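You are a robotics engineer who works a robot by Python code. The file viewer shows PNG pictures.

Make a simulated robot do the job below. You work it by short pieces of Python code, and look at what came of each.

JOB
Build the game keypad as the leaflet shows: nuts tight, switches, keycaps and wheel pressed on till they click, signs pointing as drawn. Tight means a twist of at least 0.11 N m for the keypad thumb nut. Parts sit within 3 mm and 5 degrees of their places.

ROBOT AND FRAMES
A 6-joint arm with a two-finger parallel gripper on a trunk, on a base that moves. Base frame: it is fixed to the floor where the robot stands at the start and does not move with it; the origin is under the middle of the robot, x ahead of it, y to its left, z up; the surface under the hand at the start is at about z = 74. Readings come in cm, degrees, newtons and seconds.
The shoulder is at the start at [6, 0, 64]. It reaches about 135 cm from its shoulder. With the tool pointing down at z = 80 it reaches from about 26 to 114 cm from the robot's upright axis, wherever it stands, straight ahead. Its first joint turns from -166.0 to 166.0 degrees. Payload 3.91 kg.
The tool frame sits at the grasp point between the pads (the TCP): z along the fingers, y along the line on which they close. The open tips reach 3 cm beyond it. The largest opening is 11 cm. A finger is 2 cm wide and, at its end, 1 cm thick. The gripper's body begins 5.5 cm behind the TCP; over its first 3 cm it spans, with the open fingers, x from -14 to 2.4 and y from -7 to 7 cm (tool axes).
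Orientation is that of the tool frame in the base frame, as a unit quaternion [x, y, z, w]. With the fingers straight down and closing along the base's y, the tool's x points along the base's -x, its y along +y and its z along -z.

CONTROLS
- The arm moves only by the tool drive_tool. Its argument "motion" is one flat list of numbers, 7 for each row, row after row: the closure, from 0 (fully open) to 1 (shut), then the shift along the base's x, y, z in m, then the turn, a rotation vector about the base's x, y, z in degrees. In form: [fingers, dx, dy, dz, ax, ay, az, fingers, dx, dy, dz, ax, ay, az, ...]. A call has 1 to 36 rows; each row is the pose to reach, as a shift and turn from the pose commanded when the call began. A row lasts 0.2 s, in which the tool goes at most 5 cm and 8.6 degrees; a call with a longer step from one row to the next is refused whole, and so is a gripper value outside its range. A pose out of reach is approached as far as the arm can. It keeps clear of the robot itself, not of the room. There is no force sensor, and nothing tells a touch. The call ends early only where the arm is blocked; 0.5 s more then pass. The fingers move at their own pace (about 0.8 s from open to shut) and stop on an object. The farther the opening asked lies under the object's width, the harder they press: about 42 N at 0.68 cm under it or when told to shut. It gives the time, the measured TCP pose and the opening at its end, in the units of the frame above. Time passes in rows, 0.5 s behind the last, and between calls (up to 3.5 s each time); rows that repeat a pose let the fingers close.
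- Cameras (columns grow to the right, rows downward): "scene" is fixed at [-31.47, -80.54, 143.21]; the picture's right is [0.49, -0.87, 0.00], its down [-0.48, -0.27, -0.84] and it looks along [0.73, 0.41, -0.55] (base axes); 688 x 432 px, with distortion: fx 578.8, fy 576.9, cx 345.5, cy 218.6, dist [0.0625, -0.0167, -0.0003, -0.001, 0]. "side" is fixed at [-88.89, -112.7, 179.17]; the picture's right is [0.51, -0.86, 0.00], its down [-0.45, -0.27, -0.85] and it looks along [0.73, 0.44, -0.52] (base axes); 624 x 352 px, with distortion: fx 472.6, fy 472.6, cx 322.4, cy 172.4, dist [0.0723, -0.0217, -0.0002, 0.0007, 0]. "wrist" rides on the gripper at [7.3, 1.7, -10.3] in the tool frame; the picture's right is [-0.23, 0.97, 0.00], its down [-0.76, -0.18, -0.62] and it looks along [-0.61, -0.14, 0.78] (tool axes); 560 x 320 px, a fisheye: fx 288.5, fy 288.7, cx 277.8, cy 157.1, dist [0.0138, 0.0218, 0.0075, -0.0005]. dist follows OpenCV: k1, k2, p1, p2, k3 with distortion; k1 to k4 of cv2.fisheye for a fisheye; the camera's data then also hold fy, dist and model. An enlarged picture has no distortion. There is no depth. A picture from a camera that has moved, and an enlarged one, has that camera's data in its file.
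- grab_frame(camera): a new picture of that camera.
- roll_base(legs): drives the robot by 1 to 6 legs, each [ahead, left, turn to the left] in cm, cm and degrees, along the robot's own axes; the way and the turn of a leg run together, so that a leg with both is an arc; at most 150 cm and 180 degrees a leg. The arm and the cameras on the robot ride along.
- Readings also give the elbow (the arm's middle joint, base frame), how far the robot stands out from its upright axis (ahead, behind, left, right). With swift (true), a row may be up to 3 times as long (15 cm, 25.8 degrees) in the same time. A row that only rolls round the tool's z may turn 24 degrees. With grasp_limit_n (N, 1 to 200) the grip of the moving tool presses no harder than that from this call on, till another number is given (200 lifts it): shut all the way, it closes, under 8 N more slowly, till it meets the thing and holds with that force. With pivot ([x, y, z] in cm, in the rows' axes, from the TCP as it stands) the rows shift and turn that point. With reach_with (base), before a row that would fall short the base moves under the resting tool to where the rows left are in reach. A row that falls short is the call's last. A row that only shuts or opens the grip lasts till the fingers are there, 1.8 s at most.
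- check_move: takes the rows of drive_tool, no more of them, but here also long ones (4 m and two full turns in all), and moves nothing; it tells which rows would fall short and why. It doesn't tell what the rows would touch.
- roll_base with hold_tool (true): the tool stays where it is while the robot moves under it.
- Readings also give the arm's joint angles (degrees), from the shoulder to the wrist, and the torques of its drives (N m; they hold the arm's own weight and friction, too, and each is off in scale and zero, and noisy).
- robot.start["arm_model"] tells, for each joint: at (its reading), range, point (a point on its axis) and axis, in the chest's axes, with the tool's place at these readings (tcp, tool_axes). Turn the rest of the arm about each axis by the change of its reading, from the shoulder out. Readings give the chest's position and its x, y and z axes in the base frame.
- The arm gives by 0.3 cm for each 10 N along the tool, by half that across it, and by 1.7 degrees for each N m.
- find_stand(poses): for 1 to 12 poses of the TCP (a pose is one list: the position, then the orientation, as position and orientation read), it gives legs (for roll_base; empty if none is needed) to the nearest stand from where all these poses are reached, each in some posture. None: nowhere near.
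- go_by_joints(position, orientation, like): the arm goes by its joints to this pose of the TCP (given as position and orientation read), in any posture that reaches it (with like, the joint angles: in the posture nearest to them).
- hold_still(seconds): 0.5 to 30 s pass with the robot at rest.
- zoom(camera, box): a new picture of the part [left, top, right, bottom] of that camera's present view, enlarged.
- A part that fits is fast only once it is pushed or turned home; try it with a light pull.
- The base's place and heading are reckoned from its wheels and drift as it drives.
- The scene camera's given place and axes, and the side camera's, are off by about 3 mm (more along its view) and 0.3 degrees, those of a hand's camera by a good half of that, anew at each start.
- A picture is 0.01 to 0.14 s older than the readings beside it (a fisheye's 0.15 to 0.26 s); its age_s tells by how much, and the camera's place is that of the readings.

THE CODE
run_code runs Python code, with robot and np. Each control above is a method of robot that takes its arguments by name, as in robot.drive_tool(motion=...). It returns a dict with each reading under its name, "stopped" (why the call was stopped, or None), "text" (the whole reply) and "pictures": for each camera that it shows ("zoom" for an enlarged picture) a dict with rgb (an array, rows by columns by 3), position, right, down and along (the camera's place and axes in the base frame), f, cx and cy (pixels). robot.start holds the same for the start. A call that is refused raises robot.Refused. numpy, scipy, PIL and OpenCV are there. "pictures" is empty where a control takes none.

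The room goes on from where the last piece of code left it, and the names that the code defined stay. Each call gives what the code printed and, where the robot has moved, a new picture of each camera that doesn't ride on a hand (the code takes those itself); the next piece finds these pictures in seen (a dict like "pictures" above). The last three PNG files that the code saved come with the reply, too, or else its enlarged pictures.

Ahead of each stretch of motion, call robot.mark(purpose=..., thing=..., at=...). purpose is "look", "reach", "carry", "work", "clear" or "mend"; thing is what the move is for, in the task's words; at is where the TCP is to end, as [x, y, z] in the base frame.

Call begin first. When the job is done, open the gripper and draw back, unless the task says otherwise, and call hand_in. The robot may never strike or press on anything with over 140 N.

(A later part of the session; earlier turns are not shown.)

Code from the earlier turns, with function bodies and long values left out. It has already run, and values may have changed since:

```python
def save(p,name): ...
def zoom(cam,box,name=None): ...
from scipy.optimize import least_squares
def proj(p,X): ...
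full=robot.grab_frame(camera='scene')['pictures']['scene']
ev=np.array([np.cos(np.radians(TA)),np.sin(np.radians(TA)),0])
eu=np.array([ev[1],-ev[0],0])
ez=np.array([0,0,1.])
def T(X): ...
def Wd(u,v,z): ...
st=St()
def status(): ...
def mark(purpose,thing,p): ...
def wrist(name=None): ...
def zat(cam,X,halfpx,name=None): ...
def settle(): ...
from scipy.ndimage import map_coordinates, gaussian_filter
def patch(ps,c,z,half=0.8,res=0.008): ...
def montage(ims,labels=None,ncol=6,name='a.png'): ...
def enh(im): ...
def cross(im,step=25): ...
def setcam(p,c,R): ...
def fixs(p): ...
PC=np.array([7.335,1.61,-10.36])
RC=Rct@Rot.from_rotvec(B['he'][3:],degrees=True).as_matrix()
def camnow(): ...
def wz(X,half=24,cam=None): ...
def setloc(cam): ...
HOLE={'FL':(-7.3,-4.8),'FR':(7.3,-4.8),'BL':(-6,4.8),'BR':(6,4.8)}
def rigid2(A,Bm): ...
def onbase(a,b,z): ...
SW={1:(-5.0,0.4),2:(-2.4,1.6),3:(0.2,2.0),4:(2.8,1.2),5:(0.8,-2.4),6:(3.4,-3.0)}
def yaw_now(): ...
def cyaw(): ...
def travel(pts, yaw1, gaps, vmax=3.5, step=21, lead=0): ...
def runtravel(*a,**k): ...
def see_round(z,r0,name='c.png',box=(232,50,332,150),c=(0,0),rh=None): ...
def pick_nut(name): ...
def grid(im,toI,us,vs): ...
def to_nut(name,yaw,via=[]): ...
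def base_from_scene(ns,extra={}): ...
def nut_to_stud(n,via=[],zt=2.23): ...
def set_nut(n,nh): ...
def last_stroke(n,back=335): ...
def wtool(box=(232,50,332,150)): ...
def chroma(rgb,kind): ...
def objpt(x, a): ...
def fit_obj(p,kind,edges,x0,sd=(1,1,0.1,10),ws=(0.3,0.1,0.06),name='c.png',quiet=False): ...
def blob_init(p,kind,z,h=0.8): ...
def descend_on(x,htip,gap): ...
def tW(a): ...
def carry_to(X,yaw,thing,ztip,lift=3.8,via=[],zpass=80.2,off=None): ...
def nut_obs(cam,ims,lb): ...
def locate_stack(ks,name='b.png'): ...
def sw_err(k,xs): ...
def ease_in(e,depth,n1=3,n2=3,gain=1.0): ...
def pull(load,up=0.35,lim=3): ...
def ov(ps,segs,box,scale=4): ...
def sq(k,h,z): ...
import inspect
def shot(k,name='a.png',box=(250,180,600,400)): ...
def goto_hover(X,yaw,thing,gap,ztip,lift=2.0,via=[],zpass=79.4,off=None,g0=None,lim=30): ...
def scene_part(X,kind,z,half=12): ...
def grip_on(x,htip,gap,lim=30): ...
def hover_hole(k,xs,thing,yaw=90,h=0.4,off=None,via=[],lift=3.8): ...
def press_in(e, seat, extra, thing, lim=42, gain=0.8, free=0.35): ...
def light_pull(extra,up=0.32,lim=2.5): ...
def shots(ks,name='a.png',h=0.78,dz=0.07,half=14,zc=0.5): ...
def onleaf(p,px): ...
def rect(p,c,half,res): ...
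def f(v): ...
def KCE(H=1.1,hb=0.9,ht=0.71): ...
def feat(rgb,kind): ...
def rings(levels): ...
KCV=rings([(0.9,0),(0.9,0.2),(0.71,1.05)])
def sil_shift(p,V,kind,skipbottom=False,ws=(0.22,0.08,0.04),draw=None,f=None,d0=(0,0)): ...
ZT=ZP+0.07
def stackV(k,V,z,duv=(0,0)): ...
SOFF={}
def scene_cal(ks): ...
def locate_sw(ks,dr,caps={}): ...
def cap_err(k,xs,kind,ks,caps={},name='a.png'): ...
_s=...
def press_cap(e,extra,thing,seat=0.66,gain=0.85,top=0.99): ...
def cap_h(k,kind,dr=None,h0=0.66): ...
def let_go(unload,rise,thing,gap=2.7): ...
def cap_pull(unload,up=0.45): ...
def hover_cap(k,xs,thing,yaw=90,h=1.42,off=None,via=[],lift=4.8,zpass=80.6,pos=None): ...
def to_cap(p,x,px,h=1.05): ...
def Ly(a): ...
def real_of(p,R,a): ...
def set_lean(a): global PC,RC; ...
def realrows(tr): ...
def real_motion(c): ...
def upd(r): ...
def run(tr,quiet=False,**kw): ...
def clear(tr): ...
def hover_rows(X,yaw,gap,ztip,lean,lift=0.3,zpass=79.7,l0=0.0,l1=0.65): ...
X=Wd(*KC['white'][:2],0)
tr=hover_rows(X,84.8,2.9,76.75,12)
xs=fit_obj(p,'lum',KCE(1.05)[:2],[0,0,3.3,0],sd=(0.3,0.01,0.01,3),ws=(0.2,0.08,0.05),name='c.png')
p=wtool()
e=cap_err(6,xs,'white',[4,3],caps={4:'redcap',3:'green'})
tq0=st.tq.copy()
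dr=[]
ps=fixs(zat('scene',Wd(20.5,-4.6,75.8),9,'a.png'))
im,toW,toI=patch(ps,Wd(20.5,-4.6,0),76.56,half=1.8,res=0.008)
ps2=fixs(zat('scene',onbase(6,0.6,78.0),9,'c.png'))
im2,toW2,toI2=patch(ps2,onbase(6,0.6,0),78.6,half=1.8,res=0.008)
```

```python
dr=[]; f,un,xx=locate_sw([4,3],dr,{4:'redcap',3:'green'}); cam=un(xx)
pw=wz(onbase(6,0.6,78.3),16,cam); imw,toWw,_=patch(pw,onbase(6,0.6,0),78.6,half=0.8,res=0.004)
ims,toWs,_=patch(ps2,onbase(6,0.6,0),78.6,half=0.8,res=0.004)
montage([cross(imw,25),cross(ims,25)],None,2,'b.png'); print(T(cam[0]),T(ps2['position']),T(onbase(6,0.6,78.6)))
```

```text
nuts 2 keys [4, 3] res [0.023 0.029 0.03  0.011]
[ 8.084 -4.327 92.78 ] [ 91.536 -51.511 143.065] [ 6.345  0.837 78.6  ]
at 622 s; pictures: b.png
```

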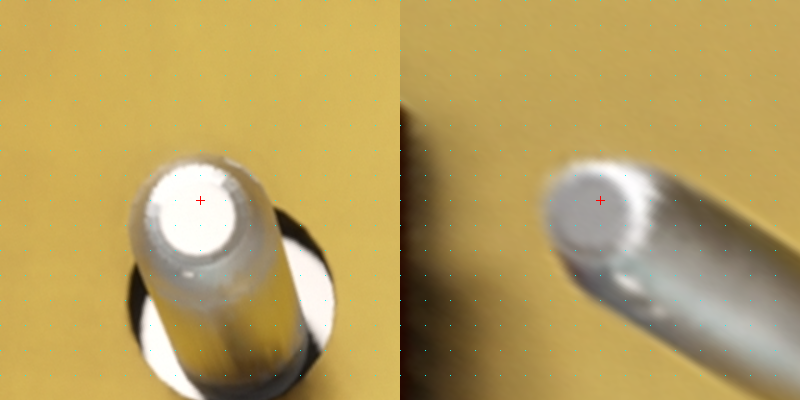

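```python
SW[7]=(5.986,0.533); SOFF[7]=SOFF[4]
_s=inspect.getsource(feat).replace("    if kind=='white'","    if kind=='dark': return -np.log(s+30)\n    if kind=='white'"); exec(_s)
an=np.arange(16)*np.pi/8; WHV=np.array([(r*np.cos(a),r*np.sin(a),z) for r,z in((1.113,0),(1.113,1.5),(1.0,1.6)) for a in an])
def wheel_err(xs,ks,caps,name='a.png'):
    k=7; dr=[]; f,un,x=locate_sw(ks,dr,caps); setloc(un(x))
    def capc(x,dz,a=(0,0,0)):
        cc,cR=un(x); R=cR@RC.T; P=cc-R@PC; c=objpt(xs,WHV).mean(0); dv=(c-PC)/(c-PC)[2]
        return P+(objpt(xs,a)+dz*dv)@R.T
    e0=T(capc(x,0))-T(onbase(*SW[k],ZT)); print('wrist only',e0)
    ps=fixs(zat('scene',capc(x,0)+0.7*ez,22)); o=sil_shift(ps,capc(x,0,WHV)+SOFF[k],'dark',False,draw=dr); e=e0
    if o:
        def g(y):
            v=capc(y,y[6],WHV).mean(0)+SOFF[k]-ps['position']; return np.r_[f(y),y[6]/0.12,np.cross(v,o['d']/np.linalg.norm(o['d']))/0.015]
        s=least_squares(g,np.r_[x,0],loss='soft_l1',f_scale=1.5); e=T(capc(s.x,s.x[6]))-T(onbase(*SW[k],ZT))
        print('scene shift',o['shift'],o['n'],round(o['weak'],1),'dz',round(s.x[6],3),'res',s.fun[-3:]*0.015)
    print('wheel bottom vs shaft (z above plate)',e); montage(dr,None,4,name); return e
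def see_wheel(x,name='c.png'):
    p=wtool((222,45,342,165)); dr=[]; o=sil_shift(p,objpt(x,WHV),'dark',False,ws=(0.35,0.1,0.05),draw=dr); montage([dr[0],np.asarray(p['rgb']).astype(np.uint8)],None,2,name)
    Y=PC+o['d']*(o['c'][2]-PC[2])/o['d'][2]; x=np.array([Y[0],Y[1],x[2],0]); print('wheel',x,o['n'],o['weak']); return x
let_go(0.22,2.0,'white keycap S6',gap=2.6)
st.off=-0.02*eu-0.14*ev+0.3*ez
X=Wd(20.55,-4.7,0); mark('reach','wheel',np.r_[X[:2],78.6])
tr=hover_rows(X,90,3.4,77.1,0); clear(tr); run(tr,quiet=True); settle(); status()
x=see_wheel(np.array([0,0,5.12,0]))
dr=[]
for k,kind in ((1,'purple'),(2,'blue'),(3,'green'),(4,'redcap'),(5,'yellow'),(6,'white')):
    try: cap_h(k,kind,dr)
    except Exception as ex_: print(k,'hidden')
montage(dr,None,3,'a.png')
```

```text
Traceback (most recent call last):
  File "code193", line 2, in <module>
    _s=inspect.getsource(feat).replace("    if kind=='white'","    if kind=='dark': return -np.log(s+30)\n    if kind=='white'"); exec(_s)
       ~~~~~~~~~~~~~~~~~^^^^^^
OSError: could not get source code
at 622 s; pictures: none, as the robot has not moved
```

```python
_feat0=feat
def feat(rgb,kind): return -np.log(np.asarray(rgb,float).sum(2)+50) if kind=='dark' else _feat0(rgb,kind)
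an=np.arange(16)*np.pi/8; WHV=np.array([(r*np.cos(a),r*np.sin(a),z) for r,z in((1.113,0),(1.113,1.5),(1.0,1.6)) for a in an])
def wheel_err(xs,ks,caps,name='a.png'):
    k=7; dr=[]; f,un,x=locate_sw(ks,dr,caps); setloc(un(x))
    def capc(x,dz,a=(0,0,0)):
        cc,cR=un(x); R=cR@RC.T; P=cc-R@PC; c=objpt(xs,WHV).mean(0); dv=(c-PC)/(c-PC)[2]
        return P+(objpt(xs,a)+dz*dv)@R.T
    e0=T(capc(x,0))-T(onbase(*SW[k],ZT)); print('wrist only',e0)
    ps=fixs(zat('scene',capc(x,0)+0.7*ez,22)); o=sil_shift(ps,capc(x,0,WHV)+SOFF[k],'dark',False,draw=dr); e=e0
    if o:
        def g(y):
            v=capc(y,y[6],WHV).mean(0)+SOFF[k]-ps['position']; return np.r_[f(y),y[6]/0.12,np.cross(v,o['d']/np.linalg.norm(o['d']))/0.015]
        s=least_squares(g,np.r_[x,0],loss='soft_l1',f_scale=1.5); e=T(capc(s.x,s.x[6]))-T(onbase(*SW[k],ZT))
        print('scene shift',o['shift'],o['n'],round(o['weak'],1),'dz',round(s.x[6],3),'res',s.fun[-3:]*0.015)
    print('wheel bottom vs shaft (z above plate)',e); montage(dr,None,4,name); return e
def see_wheel(x,name='c.png'):
    p=wtool((222,45,342,165)); dr=[]; o=sil_shift(p,objpt(x,WHV),'dark',False,ws=(0.35,0.1,0.05),draw=dr); montage([dr[0],np.asarray(p['rgb']).astype(np.uint8)],None,2,name)
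    Y=PC+o['d']*(o['c'][2]-PC[2])/o['d'][2]; x=np.array([Y[0],Y[1],x[2],0]); print('wheel',x,o['n'],o['weak']); return x
let_go(0.22,2.0,'white keycap S6',gap=2.6)
st.off=-0.02*eu-0.14*ev+0.3*ez
X=Wd(20.55,-4.7,0); mark('reach','wheel',np.r_[X[:2],78.6])
tr=hover_rows(X,90,3.4,77.1,0); clear(tr); run(tr,quiet=True); settle(); status()
x=see_wheel(np.array([0,0,5.12,0]))
```

```text
clear of leaflet 14.0 pegboard 33.4
t 626.7 tcp [20.592 -4.909 80.06 ] err [ 0.022 -0.349  0.26 ] rot err [-0.118  0.106  0.262] gap 3.37 q [ 22.6   4.7 113.6   0.2  61.4 -90.1] tq [  1.17 -24.5  -12.63   0.54  -0.16  -0.04]
wheel [-0.066 -0.063  5.12   0.   ] 47 22.245640827309664
at 627 s; pictures: scene, side, c.png
```

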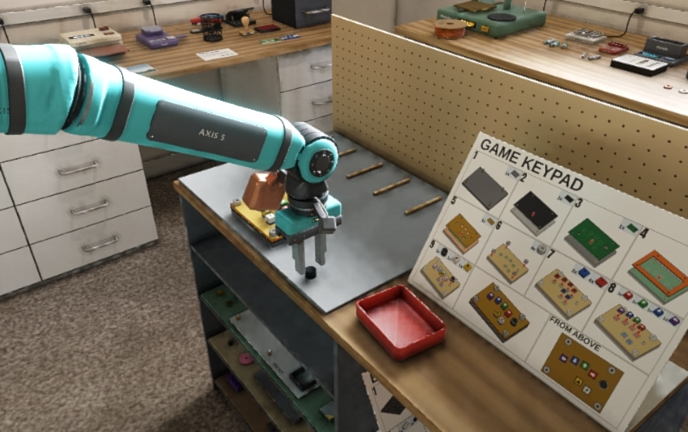

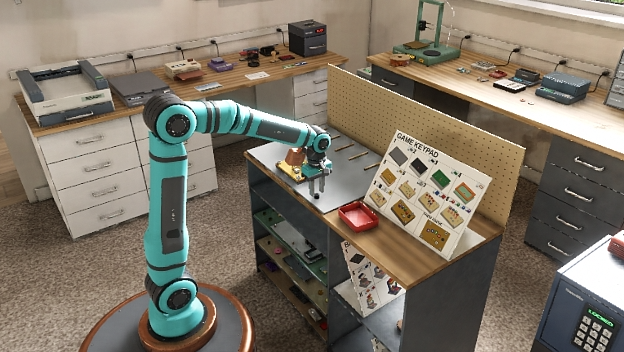

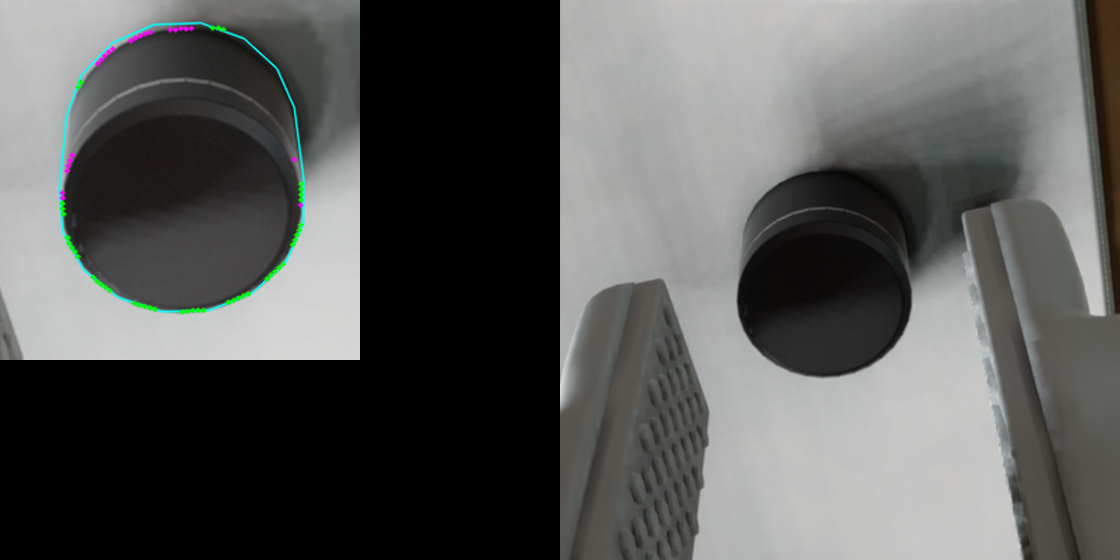

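```python
grip_on(x,0.48,3.4)
xs=see_wheel(np.array([0,0,3.48,0])); xs[1]=0
assert 2.0<st.gap<2.25 and abs(xs[0])<0.3
hover_cap(7,xs,'wheel',yaw=90,h=1.68,off=-0.02*eu-0.1*ev+0.3*ez,lift=5.0,zpass=80.7)
e=wheel_err(xs,[4,6,5],{4:'redcap',6:'white',5:'yellow'}); shot(7,'b.png',box=(200,20,600,320))
```

```text
t 629.0 tcp [20.537 -4.856 78.4  ] err [ 0.033 -0.359  0.24 ] rot err [0.073 0.233 0.263] gap 2.1 q [ 22.5   5.5 114.5   0.2  59.9 -90. ] tq [  1.38 -24.51 -12.74   0.44  -0.29  -0.01]
wheel [0.031 0.016 3.48  0.   ] 42 17.179773032045127
clear of leaflet 13.8 pegboard 29.8
t 632.5 tcp [ 6.341  0.61  82.51 ] err [ 0.021 -0.259  0.31 ] rot err [ 0.041  0.075 -0.11 ] gap 2.1 q [ 10.4  10.2 104.1   0.4  65.4 -77.9] tq [  1.22 -29.38 -12.81   0.46  -0.09   0.01]
nuts 2 keys [4, 6, 5] res [0.039 0.051 0.065 0.012 0.058]
actual tcp [ 6.367  0.799 82.515] off uvz [ 0.047 -0.071  0.315] rot off uvz [-0.274  0.12   0.082]
wrist only [0.045 0.02  1.695]
scene shift [-0.08  0.04] 39 10.6 dz 0.062 res [0.021 0.003 0.03 ]
wheel bottom vs shaft (z above plate) [-0.029  0.014  1.604]
at 633 s; pictures: scene, side, c.png, a.png, b.png
```

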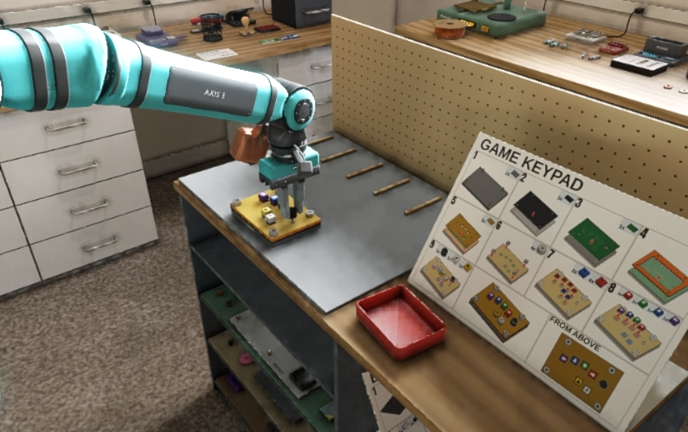

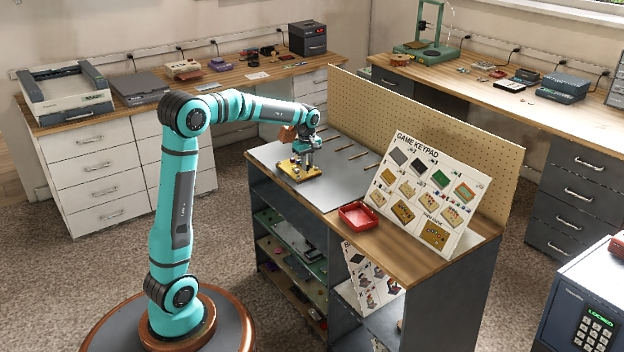

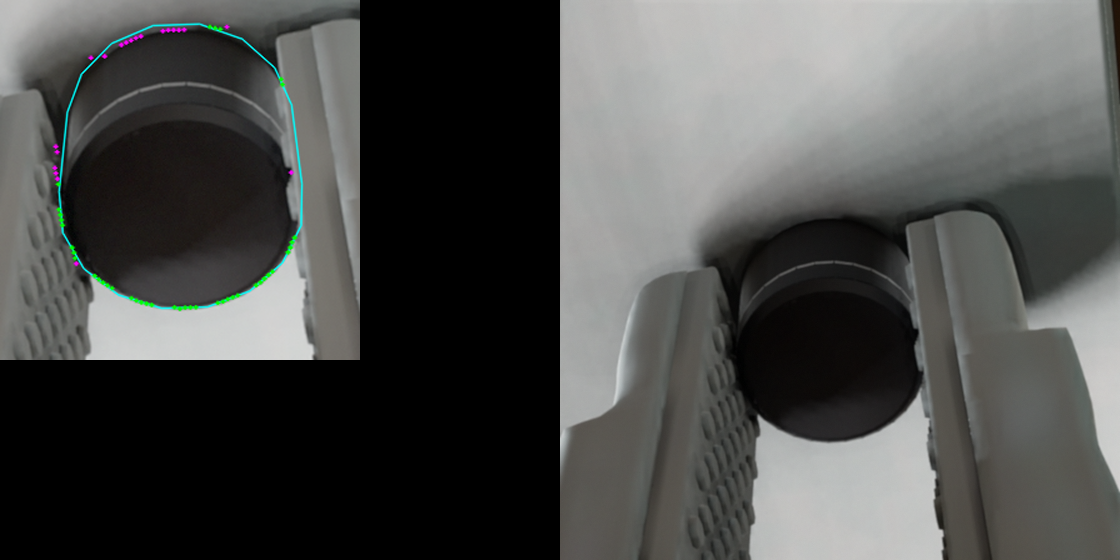

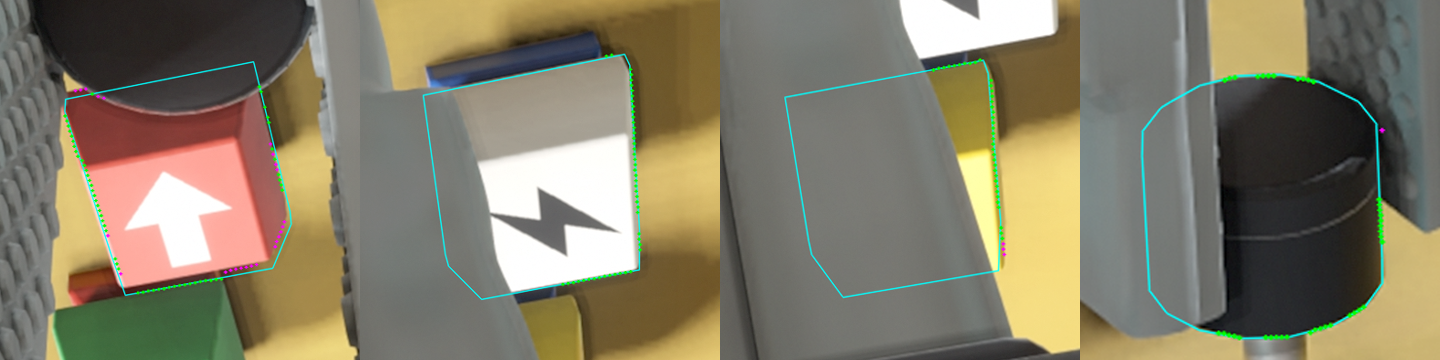

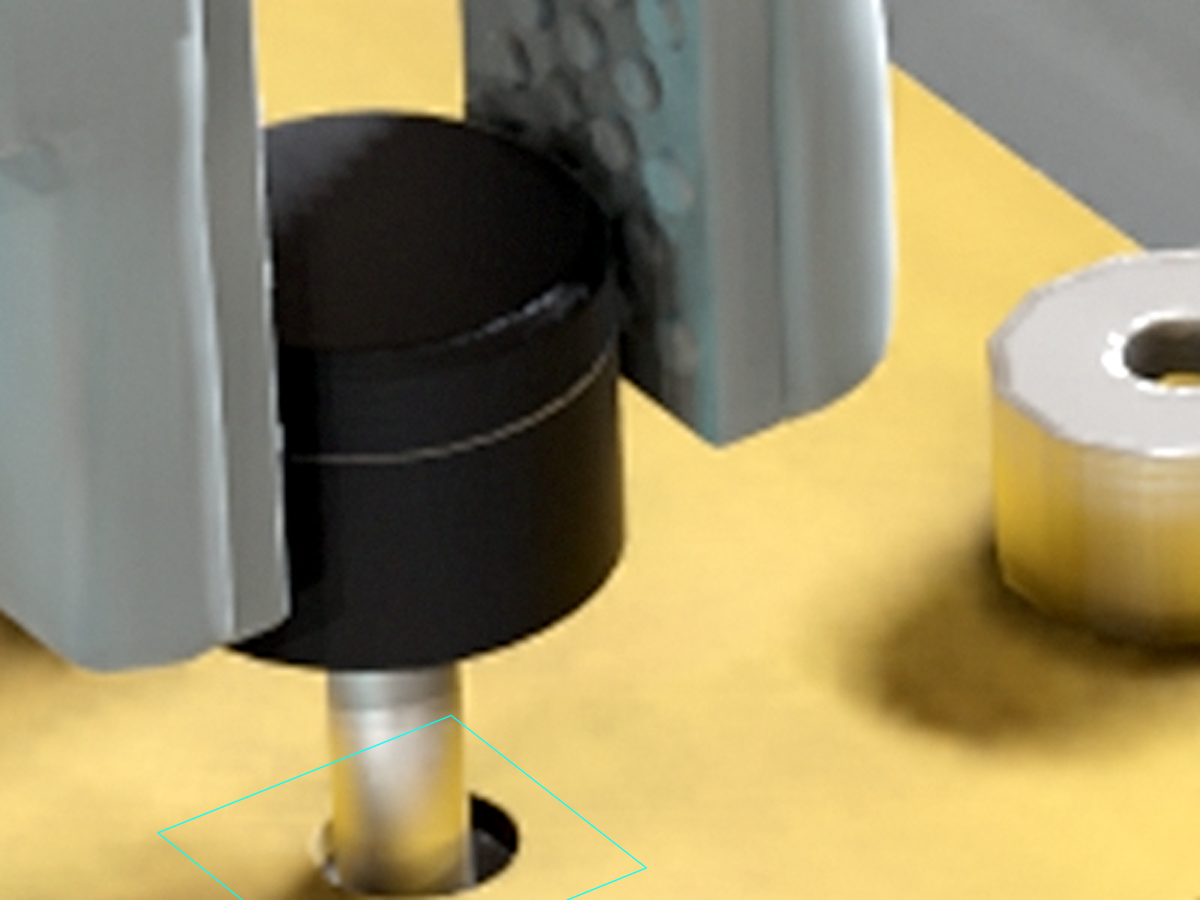

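```python
tq0=st.tq.copy(); mark('work','wheel',st.p-1.46*ez)
p0=st.cp.copy(); d=0.045*eu+0.025*ev
run([(p0+0.6*d-0.1*ez,st.cR,0)]+[(p0+d-z*ez,st.cR,0) for z in (0.28,0.48,0.7,0.92)],grasp_limit_n=42)
F=((st.tq[1]-tq0[1])/0.68+(st.tq[3]-tq0[3])/0.52)/2; print('force',F)
if F<4:
    p0=st.cp.copy(); run([(p0-z*ez,st.cR,0) for z in (0.25,0.5,0.8,1.08)],quiet=True)
settle(); status(); print('force',(st.tq[1]-tq0[1])/0.68,(st.tq[3]-tq0[3])/0.52)
xs2=see_wheel(xs)
e=wheel_err(xs,[6],{6:'white'}); shot(7,'b.png',box=(200,60,600,360))
```

```text
t 634.0 tcp [ 6.388  0.652 81.6  ] err [ 0.023 -0.243  0.32 ] rot err [0.009 0.329 0.049] gap 2.1 q [ 10.4  10.6 104.5   0.2  64.9 -77.8] tq [ -0.09 -27.95 -13.27   0.79  -1.15  -0.05]
force 0.6091628959276025
t 635.5 tcp [ 6.403  0.539 80.95 ] err [ 0.038 -0.356  0.75 ] rot err [-0.086  0.266  0.049] gap 2.1 q [ 10.3  10.9 104.9   0.1  64.2 -77.7] tq [ -2.94 -19.71  -9.     1.66  -1.4    0.02]
force 14.220588235294114 7.3269230769230775
wheel [0.038 0.011 3.48  0.   ] 47 20.76267176052792
nuts 2 keys [6] res [0.015 0.028 0.016]
actual tcp [ 6.402  0.776 81.08 ] off uvz [ 0.037 -0.118  0.88 ] rot off uvz [-0.209 -0.169  0.033]
wrist only [0.098 0.001 0.26 ]
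scene shift [-0.061  0.036] 23 7.9 dz 0.04 res [0.014 0.002 0.019]
wheel bottom vs shaft (z above plate) [ 0.037 -0.008  0.183]
at 635 s; pictures: scene, side, c.png, a.png, b.png
```

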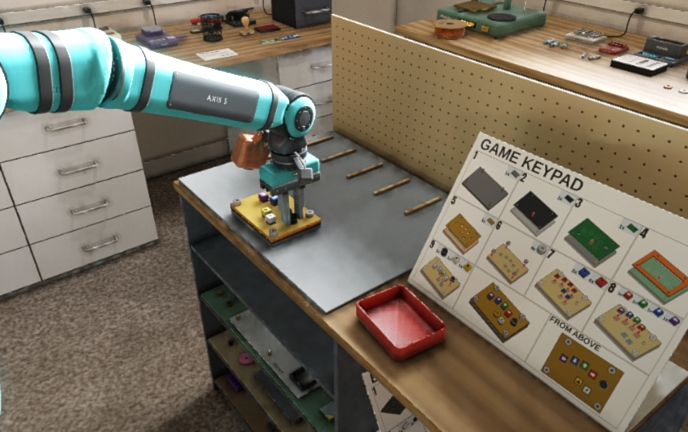

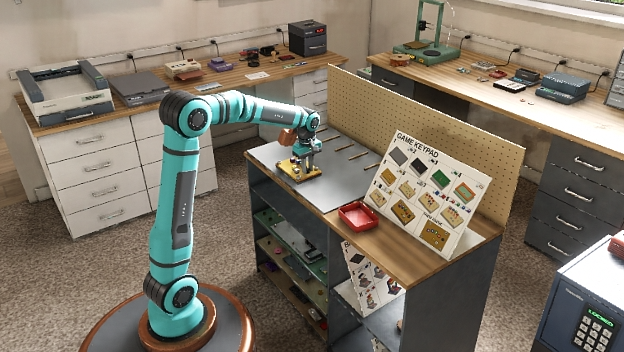

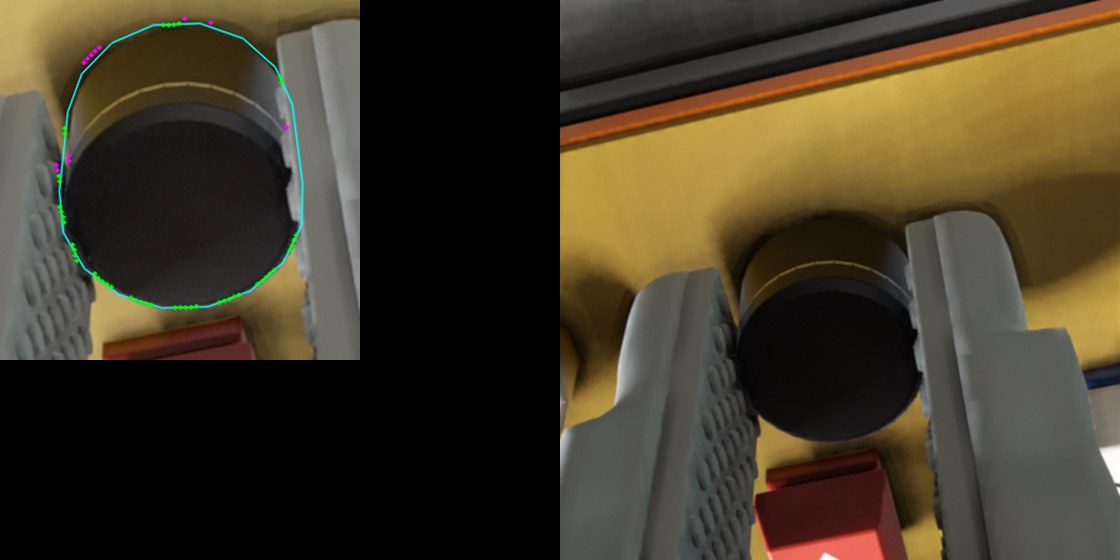

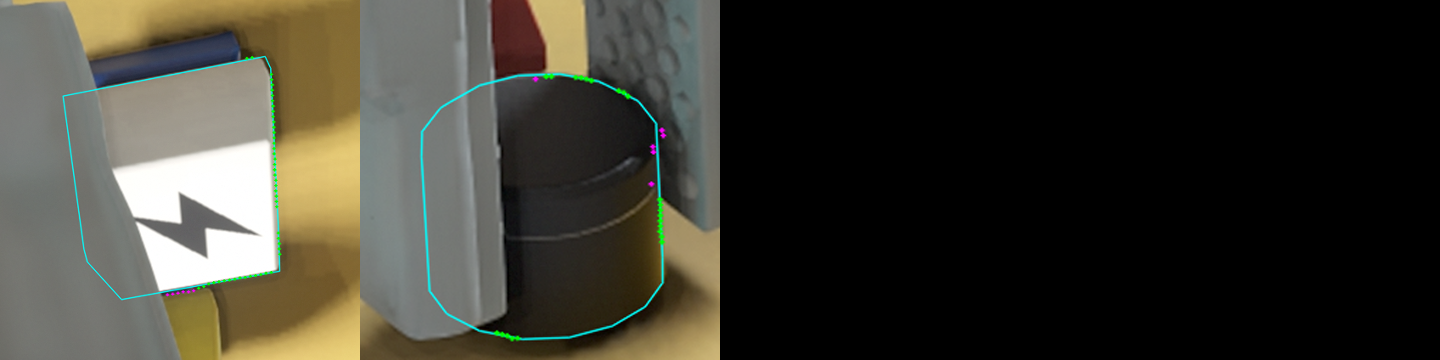

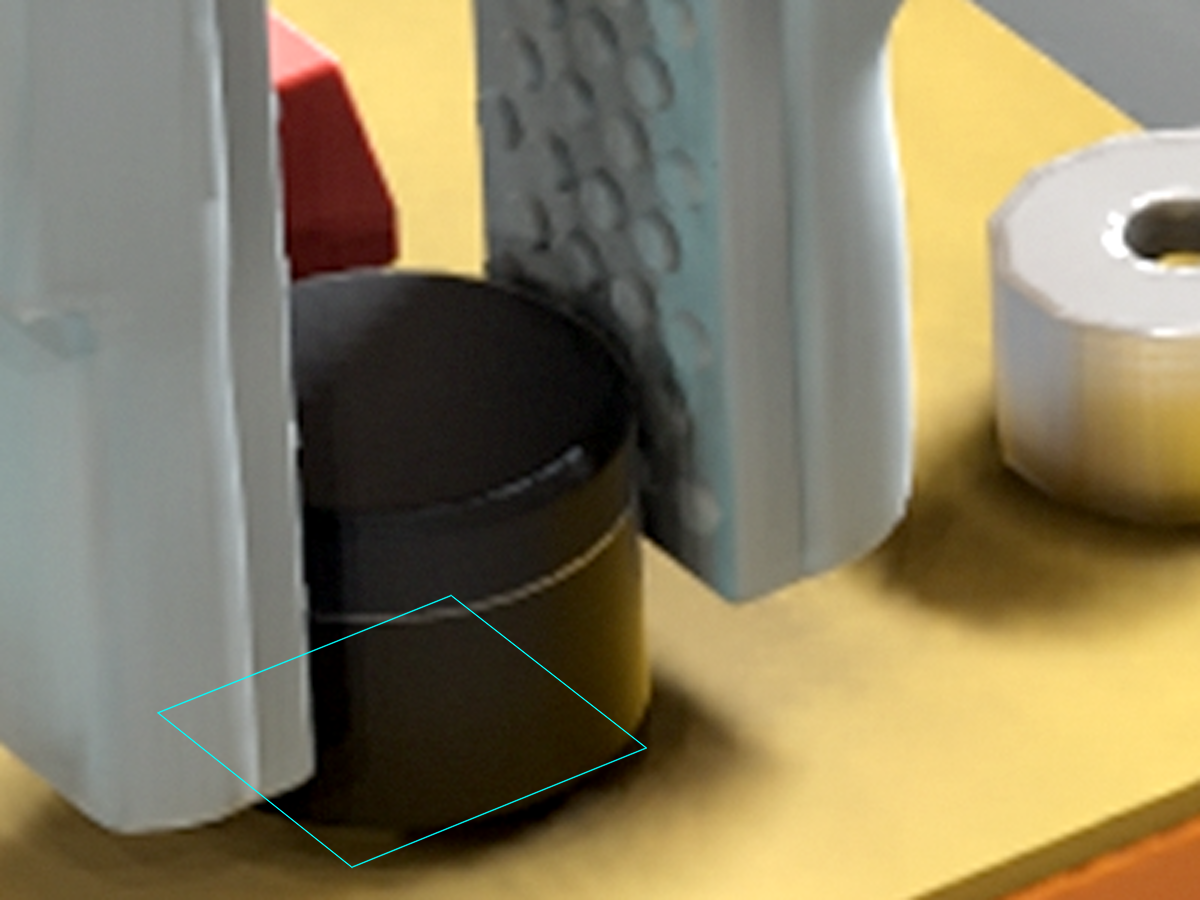

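```python
def wheel_pic():
    ps=fixs(zat('scene',onbase(*SW[7],ZT+1.0),22)); return ps
A_=wheel_pic()
p0=st.cp.copy(); run([(p0-z*ez,st.cR,0) for z in (0.15,0.32)],quiet=True); settle(); status(); print('force',(st.tq[1]-tq0[1])/0.68,(st.tq[3]-tq0[3])/0.52)
B_=wheel_pic()
def wheel_shift(A_,B_):
    # follow the bright seam line on the wheel's side
    c=onbase(*SW[7],ZT+0.18+1.1); d=A_['position']-c; d[2]=0; d/=np.linalg.norm(d); uv=proj(A_,c+1.1*d).astype(int)
    pr=[np.asarray(q['rgb'],float)[uv[1]-22:uv[1]+22,uv[0]-6:uv[0]+10].mean((1,2)) for q in (A_,B_)]
    out=[]
    for q in pr:
        q=gaussian_filter(q,0.8); q=q-gaussian_filter(q,4); j=q[3:-3].argmax()+3; out.append(j+0.5*(q[j-1]-q[j+1])/(q[j-1]-2*q[j]+q[j+1]))
    s=abs((proj(A_,c+ez)-proj(A_,c))[1]); print('seam rows',out,'rise cm',-(out[1]-out[0])/s)
wheel_shift(A_,B_); shot(7,'b.png',box=(200,60,600,360))
```

```text
t 636.7 tcp [ 6.254  0.661 80.76 ] err [-0.111 -0.234  0.88 ] rot err [ 0.105  0.393 -0.11 ] gap 2.1 q [ 10.4  11.  104.9   0.2  64.1 -77.8] tq [ -1.08 -17.13  -7.64   1.11  -1.81   0.01]
force 18.01470588235294 9.942307692307693
seam rows [np.float64(20.289933232967385), np.float64(20.26208405574217)] rise cm 0.00043128232032082256
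at 637 s; pictures: scene, side, b.png
```

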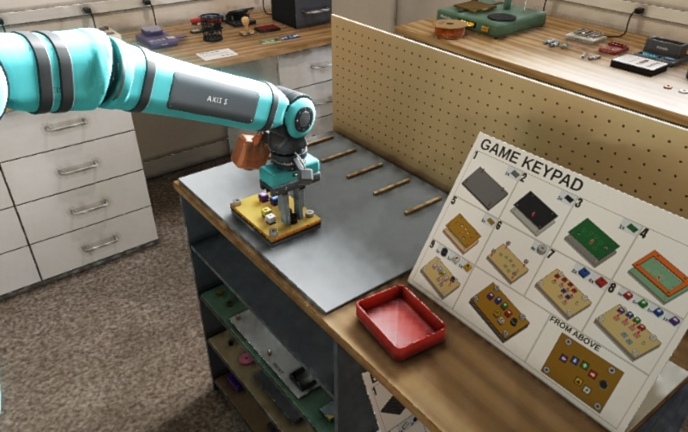

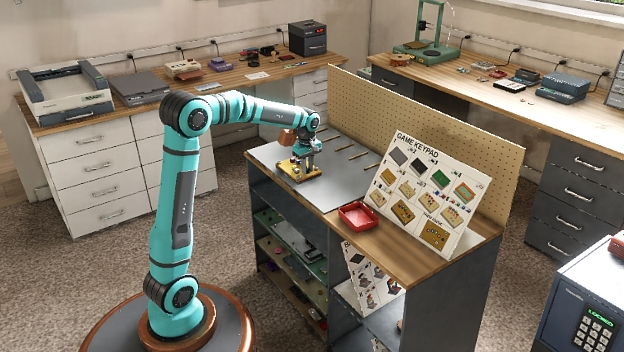

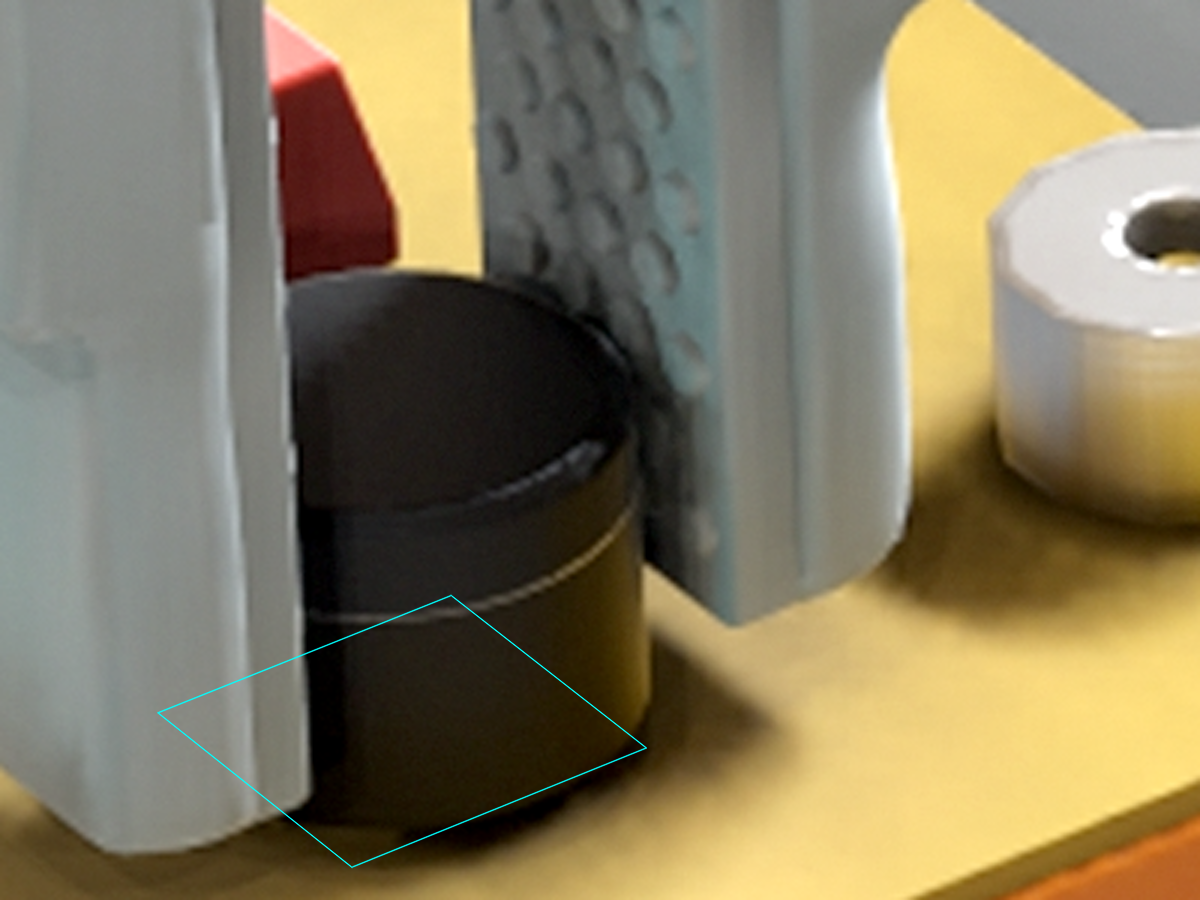

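```python
a_=np.radians(st.q[0]); r_=np.array([np.cos(a_),np.sin(a_),0]); t_=np.array([-np.sin(a_),np.cos(a_),0]); d=-0.075*r_+0.03*t_
p0=st.cp.copy()
run([(p0+0.25*ez+0.5*d,st.cR,0),(p0+0.5*ez+d,st.cR,0)]); print('load',(st.tq[1]-tq0[1])/0.68,(st.tq[3]-tq0[3])/0.52)
p0=st.cp.copy()
run([(p0,st.cR,0),(p0+0.03*ez,st.cR,0)]+[(p0+0.5*s*ez,st.cR,0) for s in (0.25,0.5,0.75,1)],grasp_limit_n=1,quiet=True); settle(); status()
C_=wheel_pic(); wheel_shift(A_,C_); shot(7,'b.png',box=(200,60,600,360))
```

```text
t 637.5 tcp [ 6.264  0.664 80.76 ] err [-0.117 -0.151  0.38 ] rot err [ 0.137  0.139 -0.11 ] gap 2.1 q [ 10.4  10.8 105.1   0.3  64.  -77.9] tq [  0.67 -25.43 -10.36   0.55  -0.36  -0.09]
load 5.808823529411764 4.7115384615384635
t 639.7 tcp [ 6.291  0.6   81.12 ] err [-0.09  -0.215  0.24 ] rot err [ 0.073  0.234 -0.11 ] gap 2.19 q [ 10.3  10.7 105.    0.2  64.2 -77.8] tq [  0.56 -30.53 -14.15   0.64  -0.39   0.  ]
seam rows [np.float64(20.289933232967385), np.float64(20.258742128049793)] rise cm 0.0004830366079917914
at 640 s; pictures: scene, side, b.png
```

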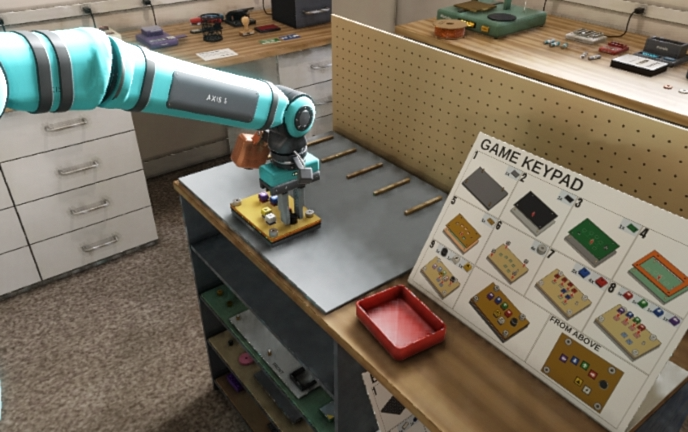

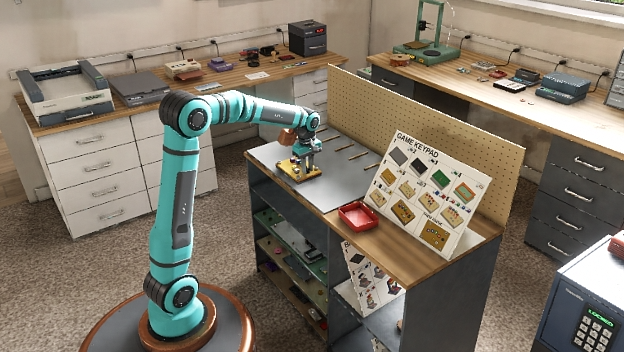

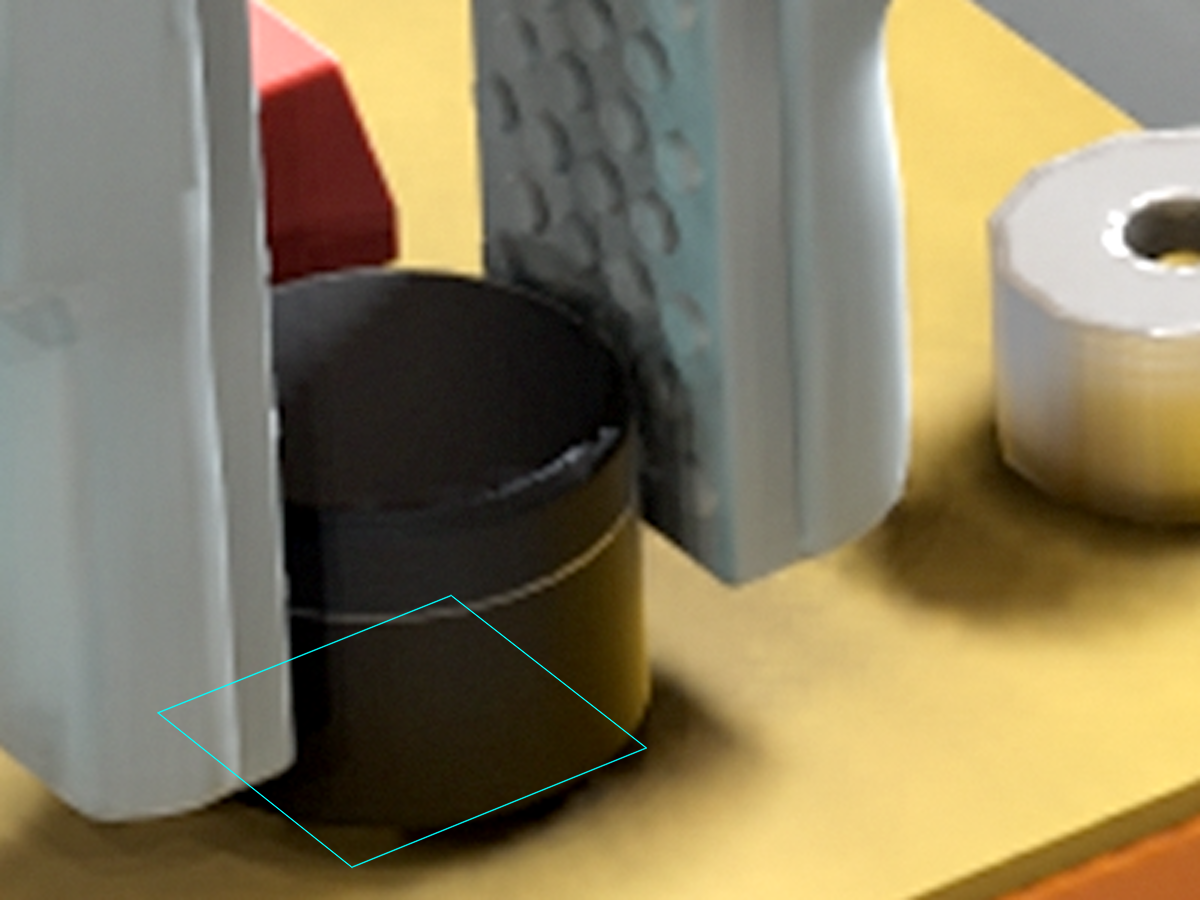

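```python
p0=st.cp.copy(); end=p0+11*ez-2.0*eu-1.0*ev
mark('clear','wheel',end+st.off)
tr=[(p0,st.cR,3.1),(p0+0.5*ez,st.cR,3.1),(p0+1.5*ez,st.cR,3.1),(p0+3.0*ez,st.cR,3.1)]
tr+=[(p0+z*ez+s*(-2.0*eu-1.0*ev),st.cR,g) for z,s,g in ((5,0.15,3.1),(7.2,0.45,7),(9.2,0.75,11),(10.5,0.94,11),(11,1,11))]
clear(tr); run(tr,quiet=True,grasp_limit_n=200); settle(); status()
D_=wheel_pic(); wheel_shift(A_,D_)
dr=[]
for k,kind in ((1,'purple'),(2,'blue'),(3,'green'),(4,'redcap'),(5,'yellow'),(6,'white')):
    try: cap_h(k,kind,dr)
    except Exception as ex_: print(k,'hidden')
montage(dr,None,3,'a.png'); wrist('w.png')
zat('scene',onbase(0,0,77.3),52,'b.png');
```

```text
clear of leaflet 20.9 pegboard 29.9
t 642.7 tcp [ 4.227 -0.4   92.41 ] err [-0.154 -0.215  0.53 ] rot err [ 0.105  0.393 -0.11 ] gap 11.0 q [  8.5   7.4  96.9   0.3  75.7 -75.9] tq [  1.11 -28.06 -13.33   0.44  -0.2    0.06]
seam rows [np.float64(20.289933232967385), np.float64(20.296596256111997)] rise cm -0.00010318595981922036
cap 1 height 0.685 side -0.004 110
cap 2 height 0.699 side -0.004 99
cap 3 height 0.717 side 0.003 70
cap 4 height 0.728 side -0.014 59
cap 5 height 0.683 side 0.001 45
cap 6 height 0.731 side 0.012 66
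at 643 s; pictures: scene, side, a.png, w.png, b.png
```

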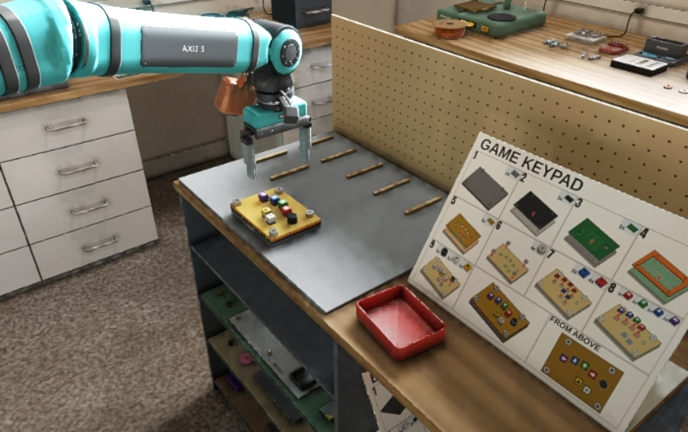

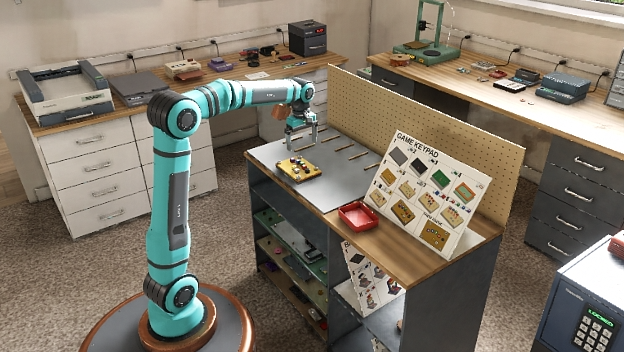

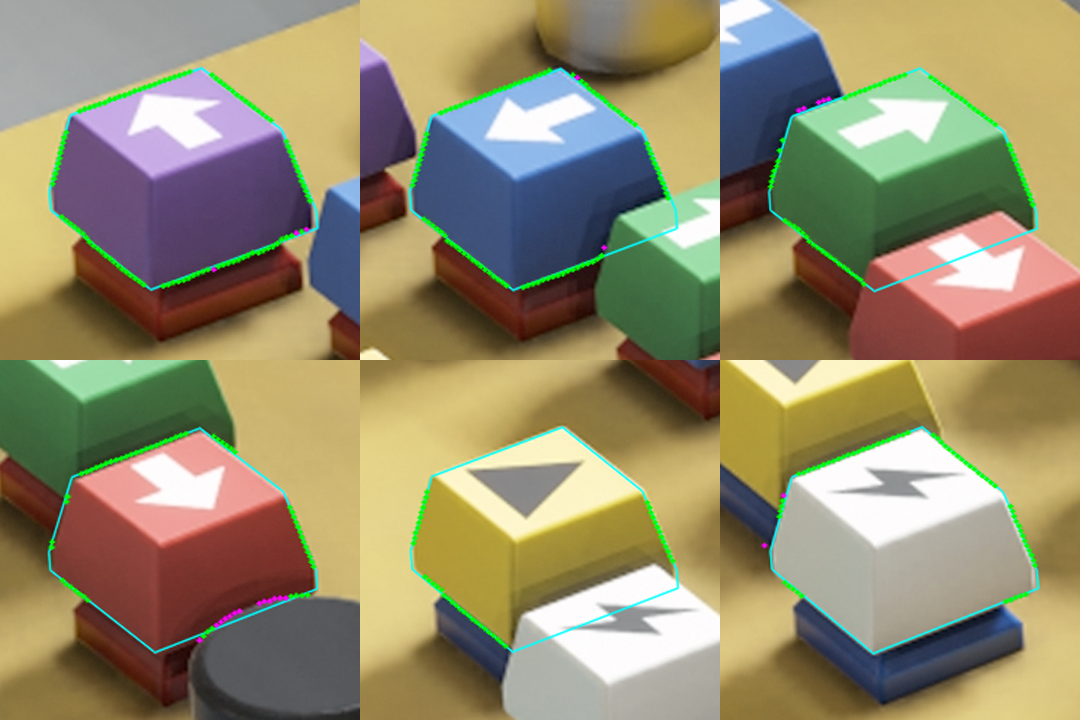

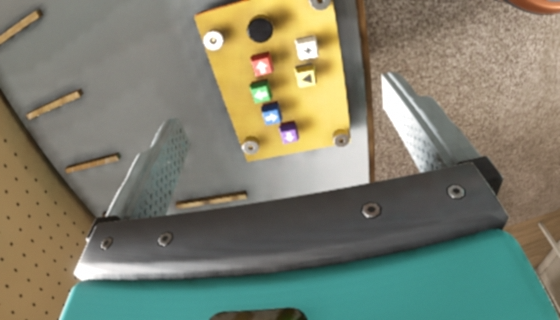

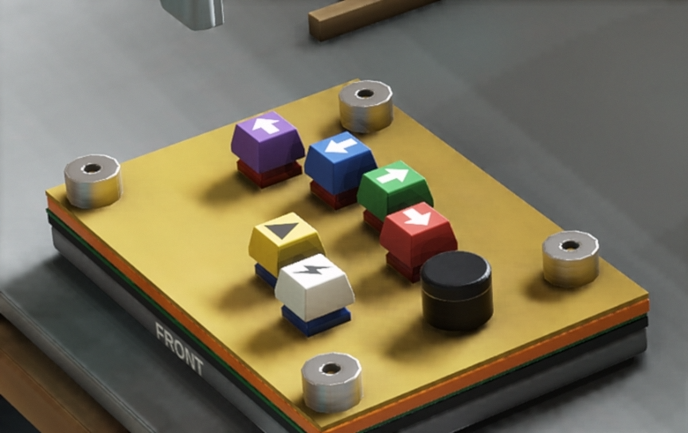

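```python
base_from_scene(['FL','FR','BL','BR'])
dr=[]; caps={1:'purple',2:'blue',3:'green',4:'redcap',6:'white'}
cam=camnow(); obs={}
def meas(cam,draw=None):
    out={}
    for j,kind in caps.items():
        p=wz(onbase(*SW[j],ZT+1.2),22,cam); o=sil_shift(p,stackV(j,KCV,ZT+0.69),kind,True,ws=(0.4,0.1,0.05),draw=draw)
        if o: Y=cam[0]+o['d']*(o['c'][2]-cam[0][2])/o['d'][2]; out[j]=T(Y)[:2]-T(o['c'])[:2]
    return out
m=meas(cam,dr); A=[SW[j] for j in m]; P=[np.array(SW[j])+m[j] for j in m]; print(m); print(rigid2(A,P))
montage(dr,None,5,'a.png')
pw=setcam(zoom('wrist',[180,0,360,180]),*cam); im,_,_=patch(pw,onbase(0,0,0),ZT+1.75,half=9,res=0.02)
c=onleaf(full,(583,372)); lf=rect(zoom('scene',[525,325,645,415]),c,6.0,0.01333)
montage([im,enh(lf)[:900,:900]],None,2,'b.png')
ims=[]
for n in HOLE: 
    ps=fixs(zat('scene',onbase(*HOLE[n],77.6),7)); ims.append(np.asarray(ps['rgb']).astype(np.uint8)[:,120:570])
montage(ims,list(HOLE),4,'c.png')
```

```text
base [0.343 0.212] 0.21291975845901537 [0.019 0.022 0.016 0.004] 4
{1: array([-0.175, -0.06 ]), 2: array([-0.177, -0.068]), 3: array([-0.183, -0.077]), 4: array([-0.198, -0.18 ]), 6: array([-0.217, -0.103])}
(array([-0.194, -0.099]), np.float64(-0.5361785453179392), array([0.016, 0.009, 0.026, 0.056, 0.028]))
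at 643 s; pictures: a.png, b.png, c.png
```

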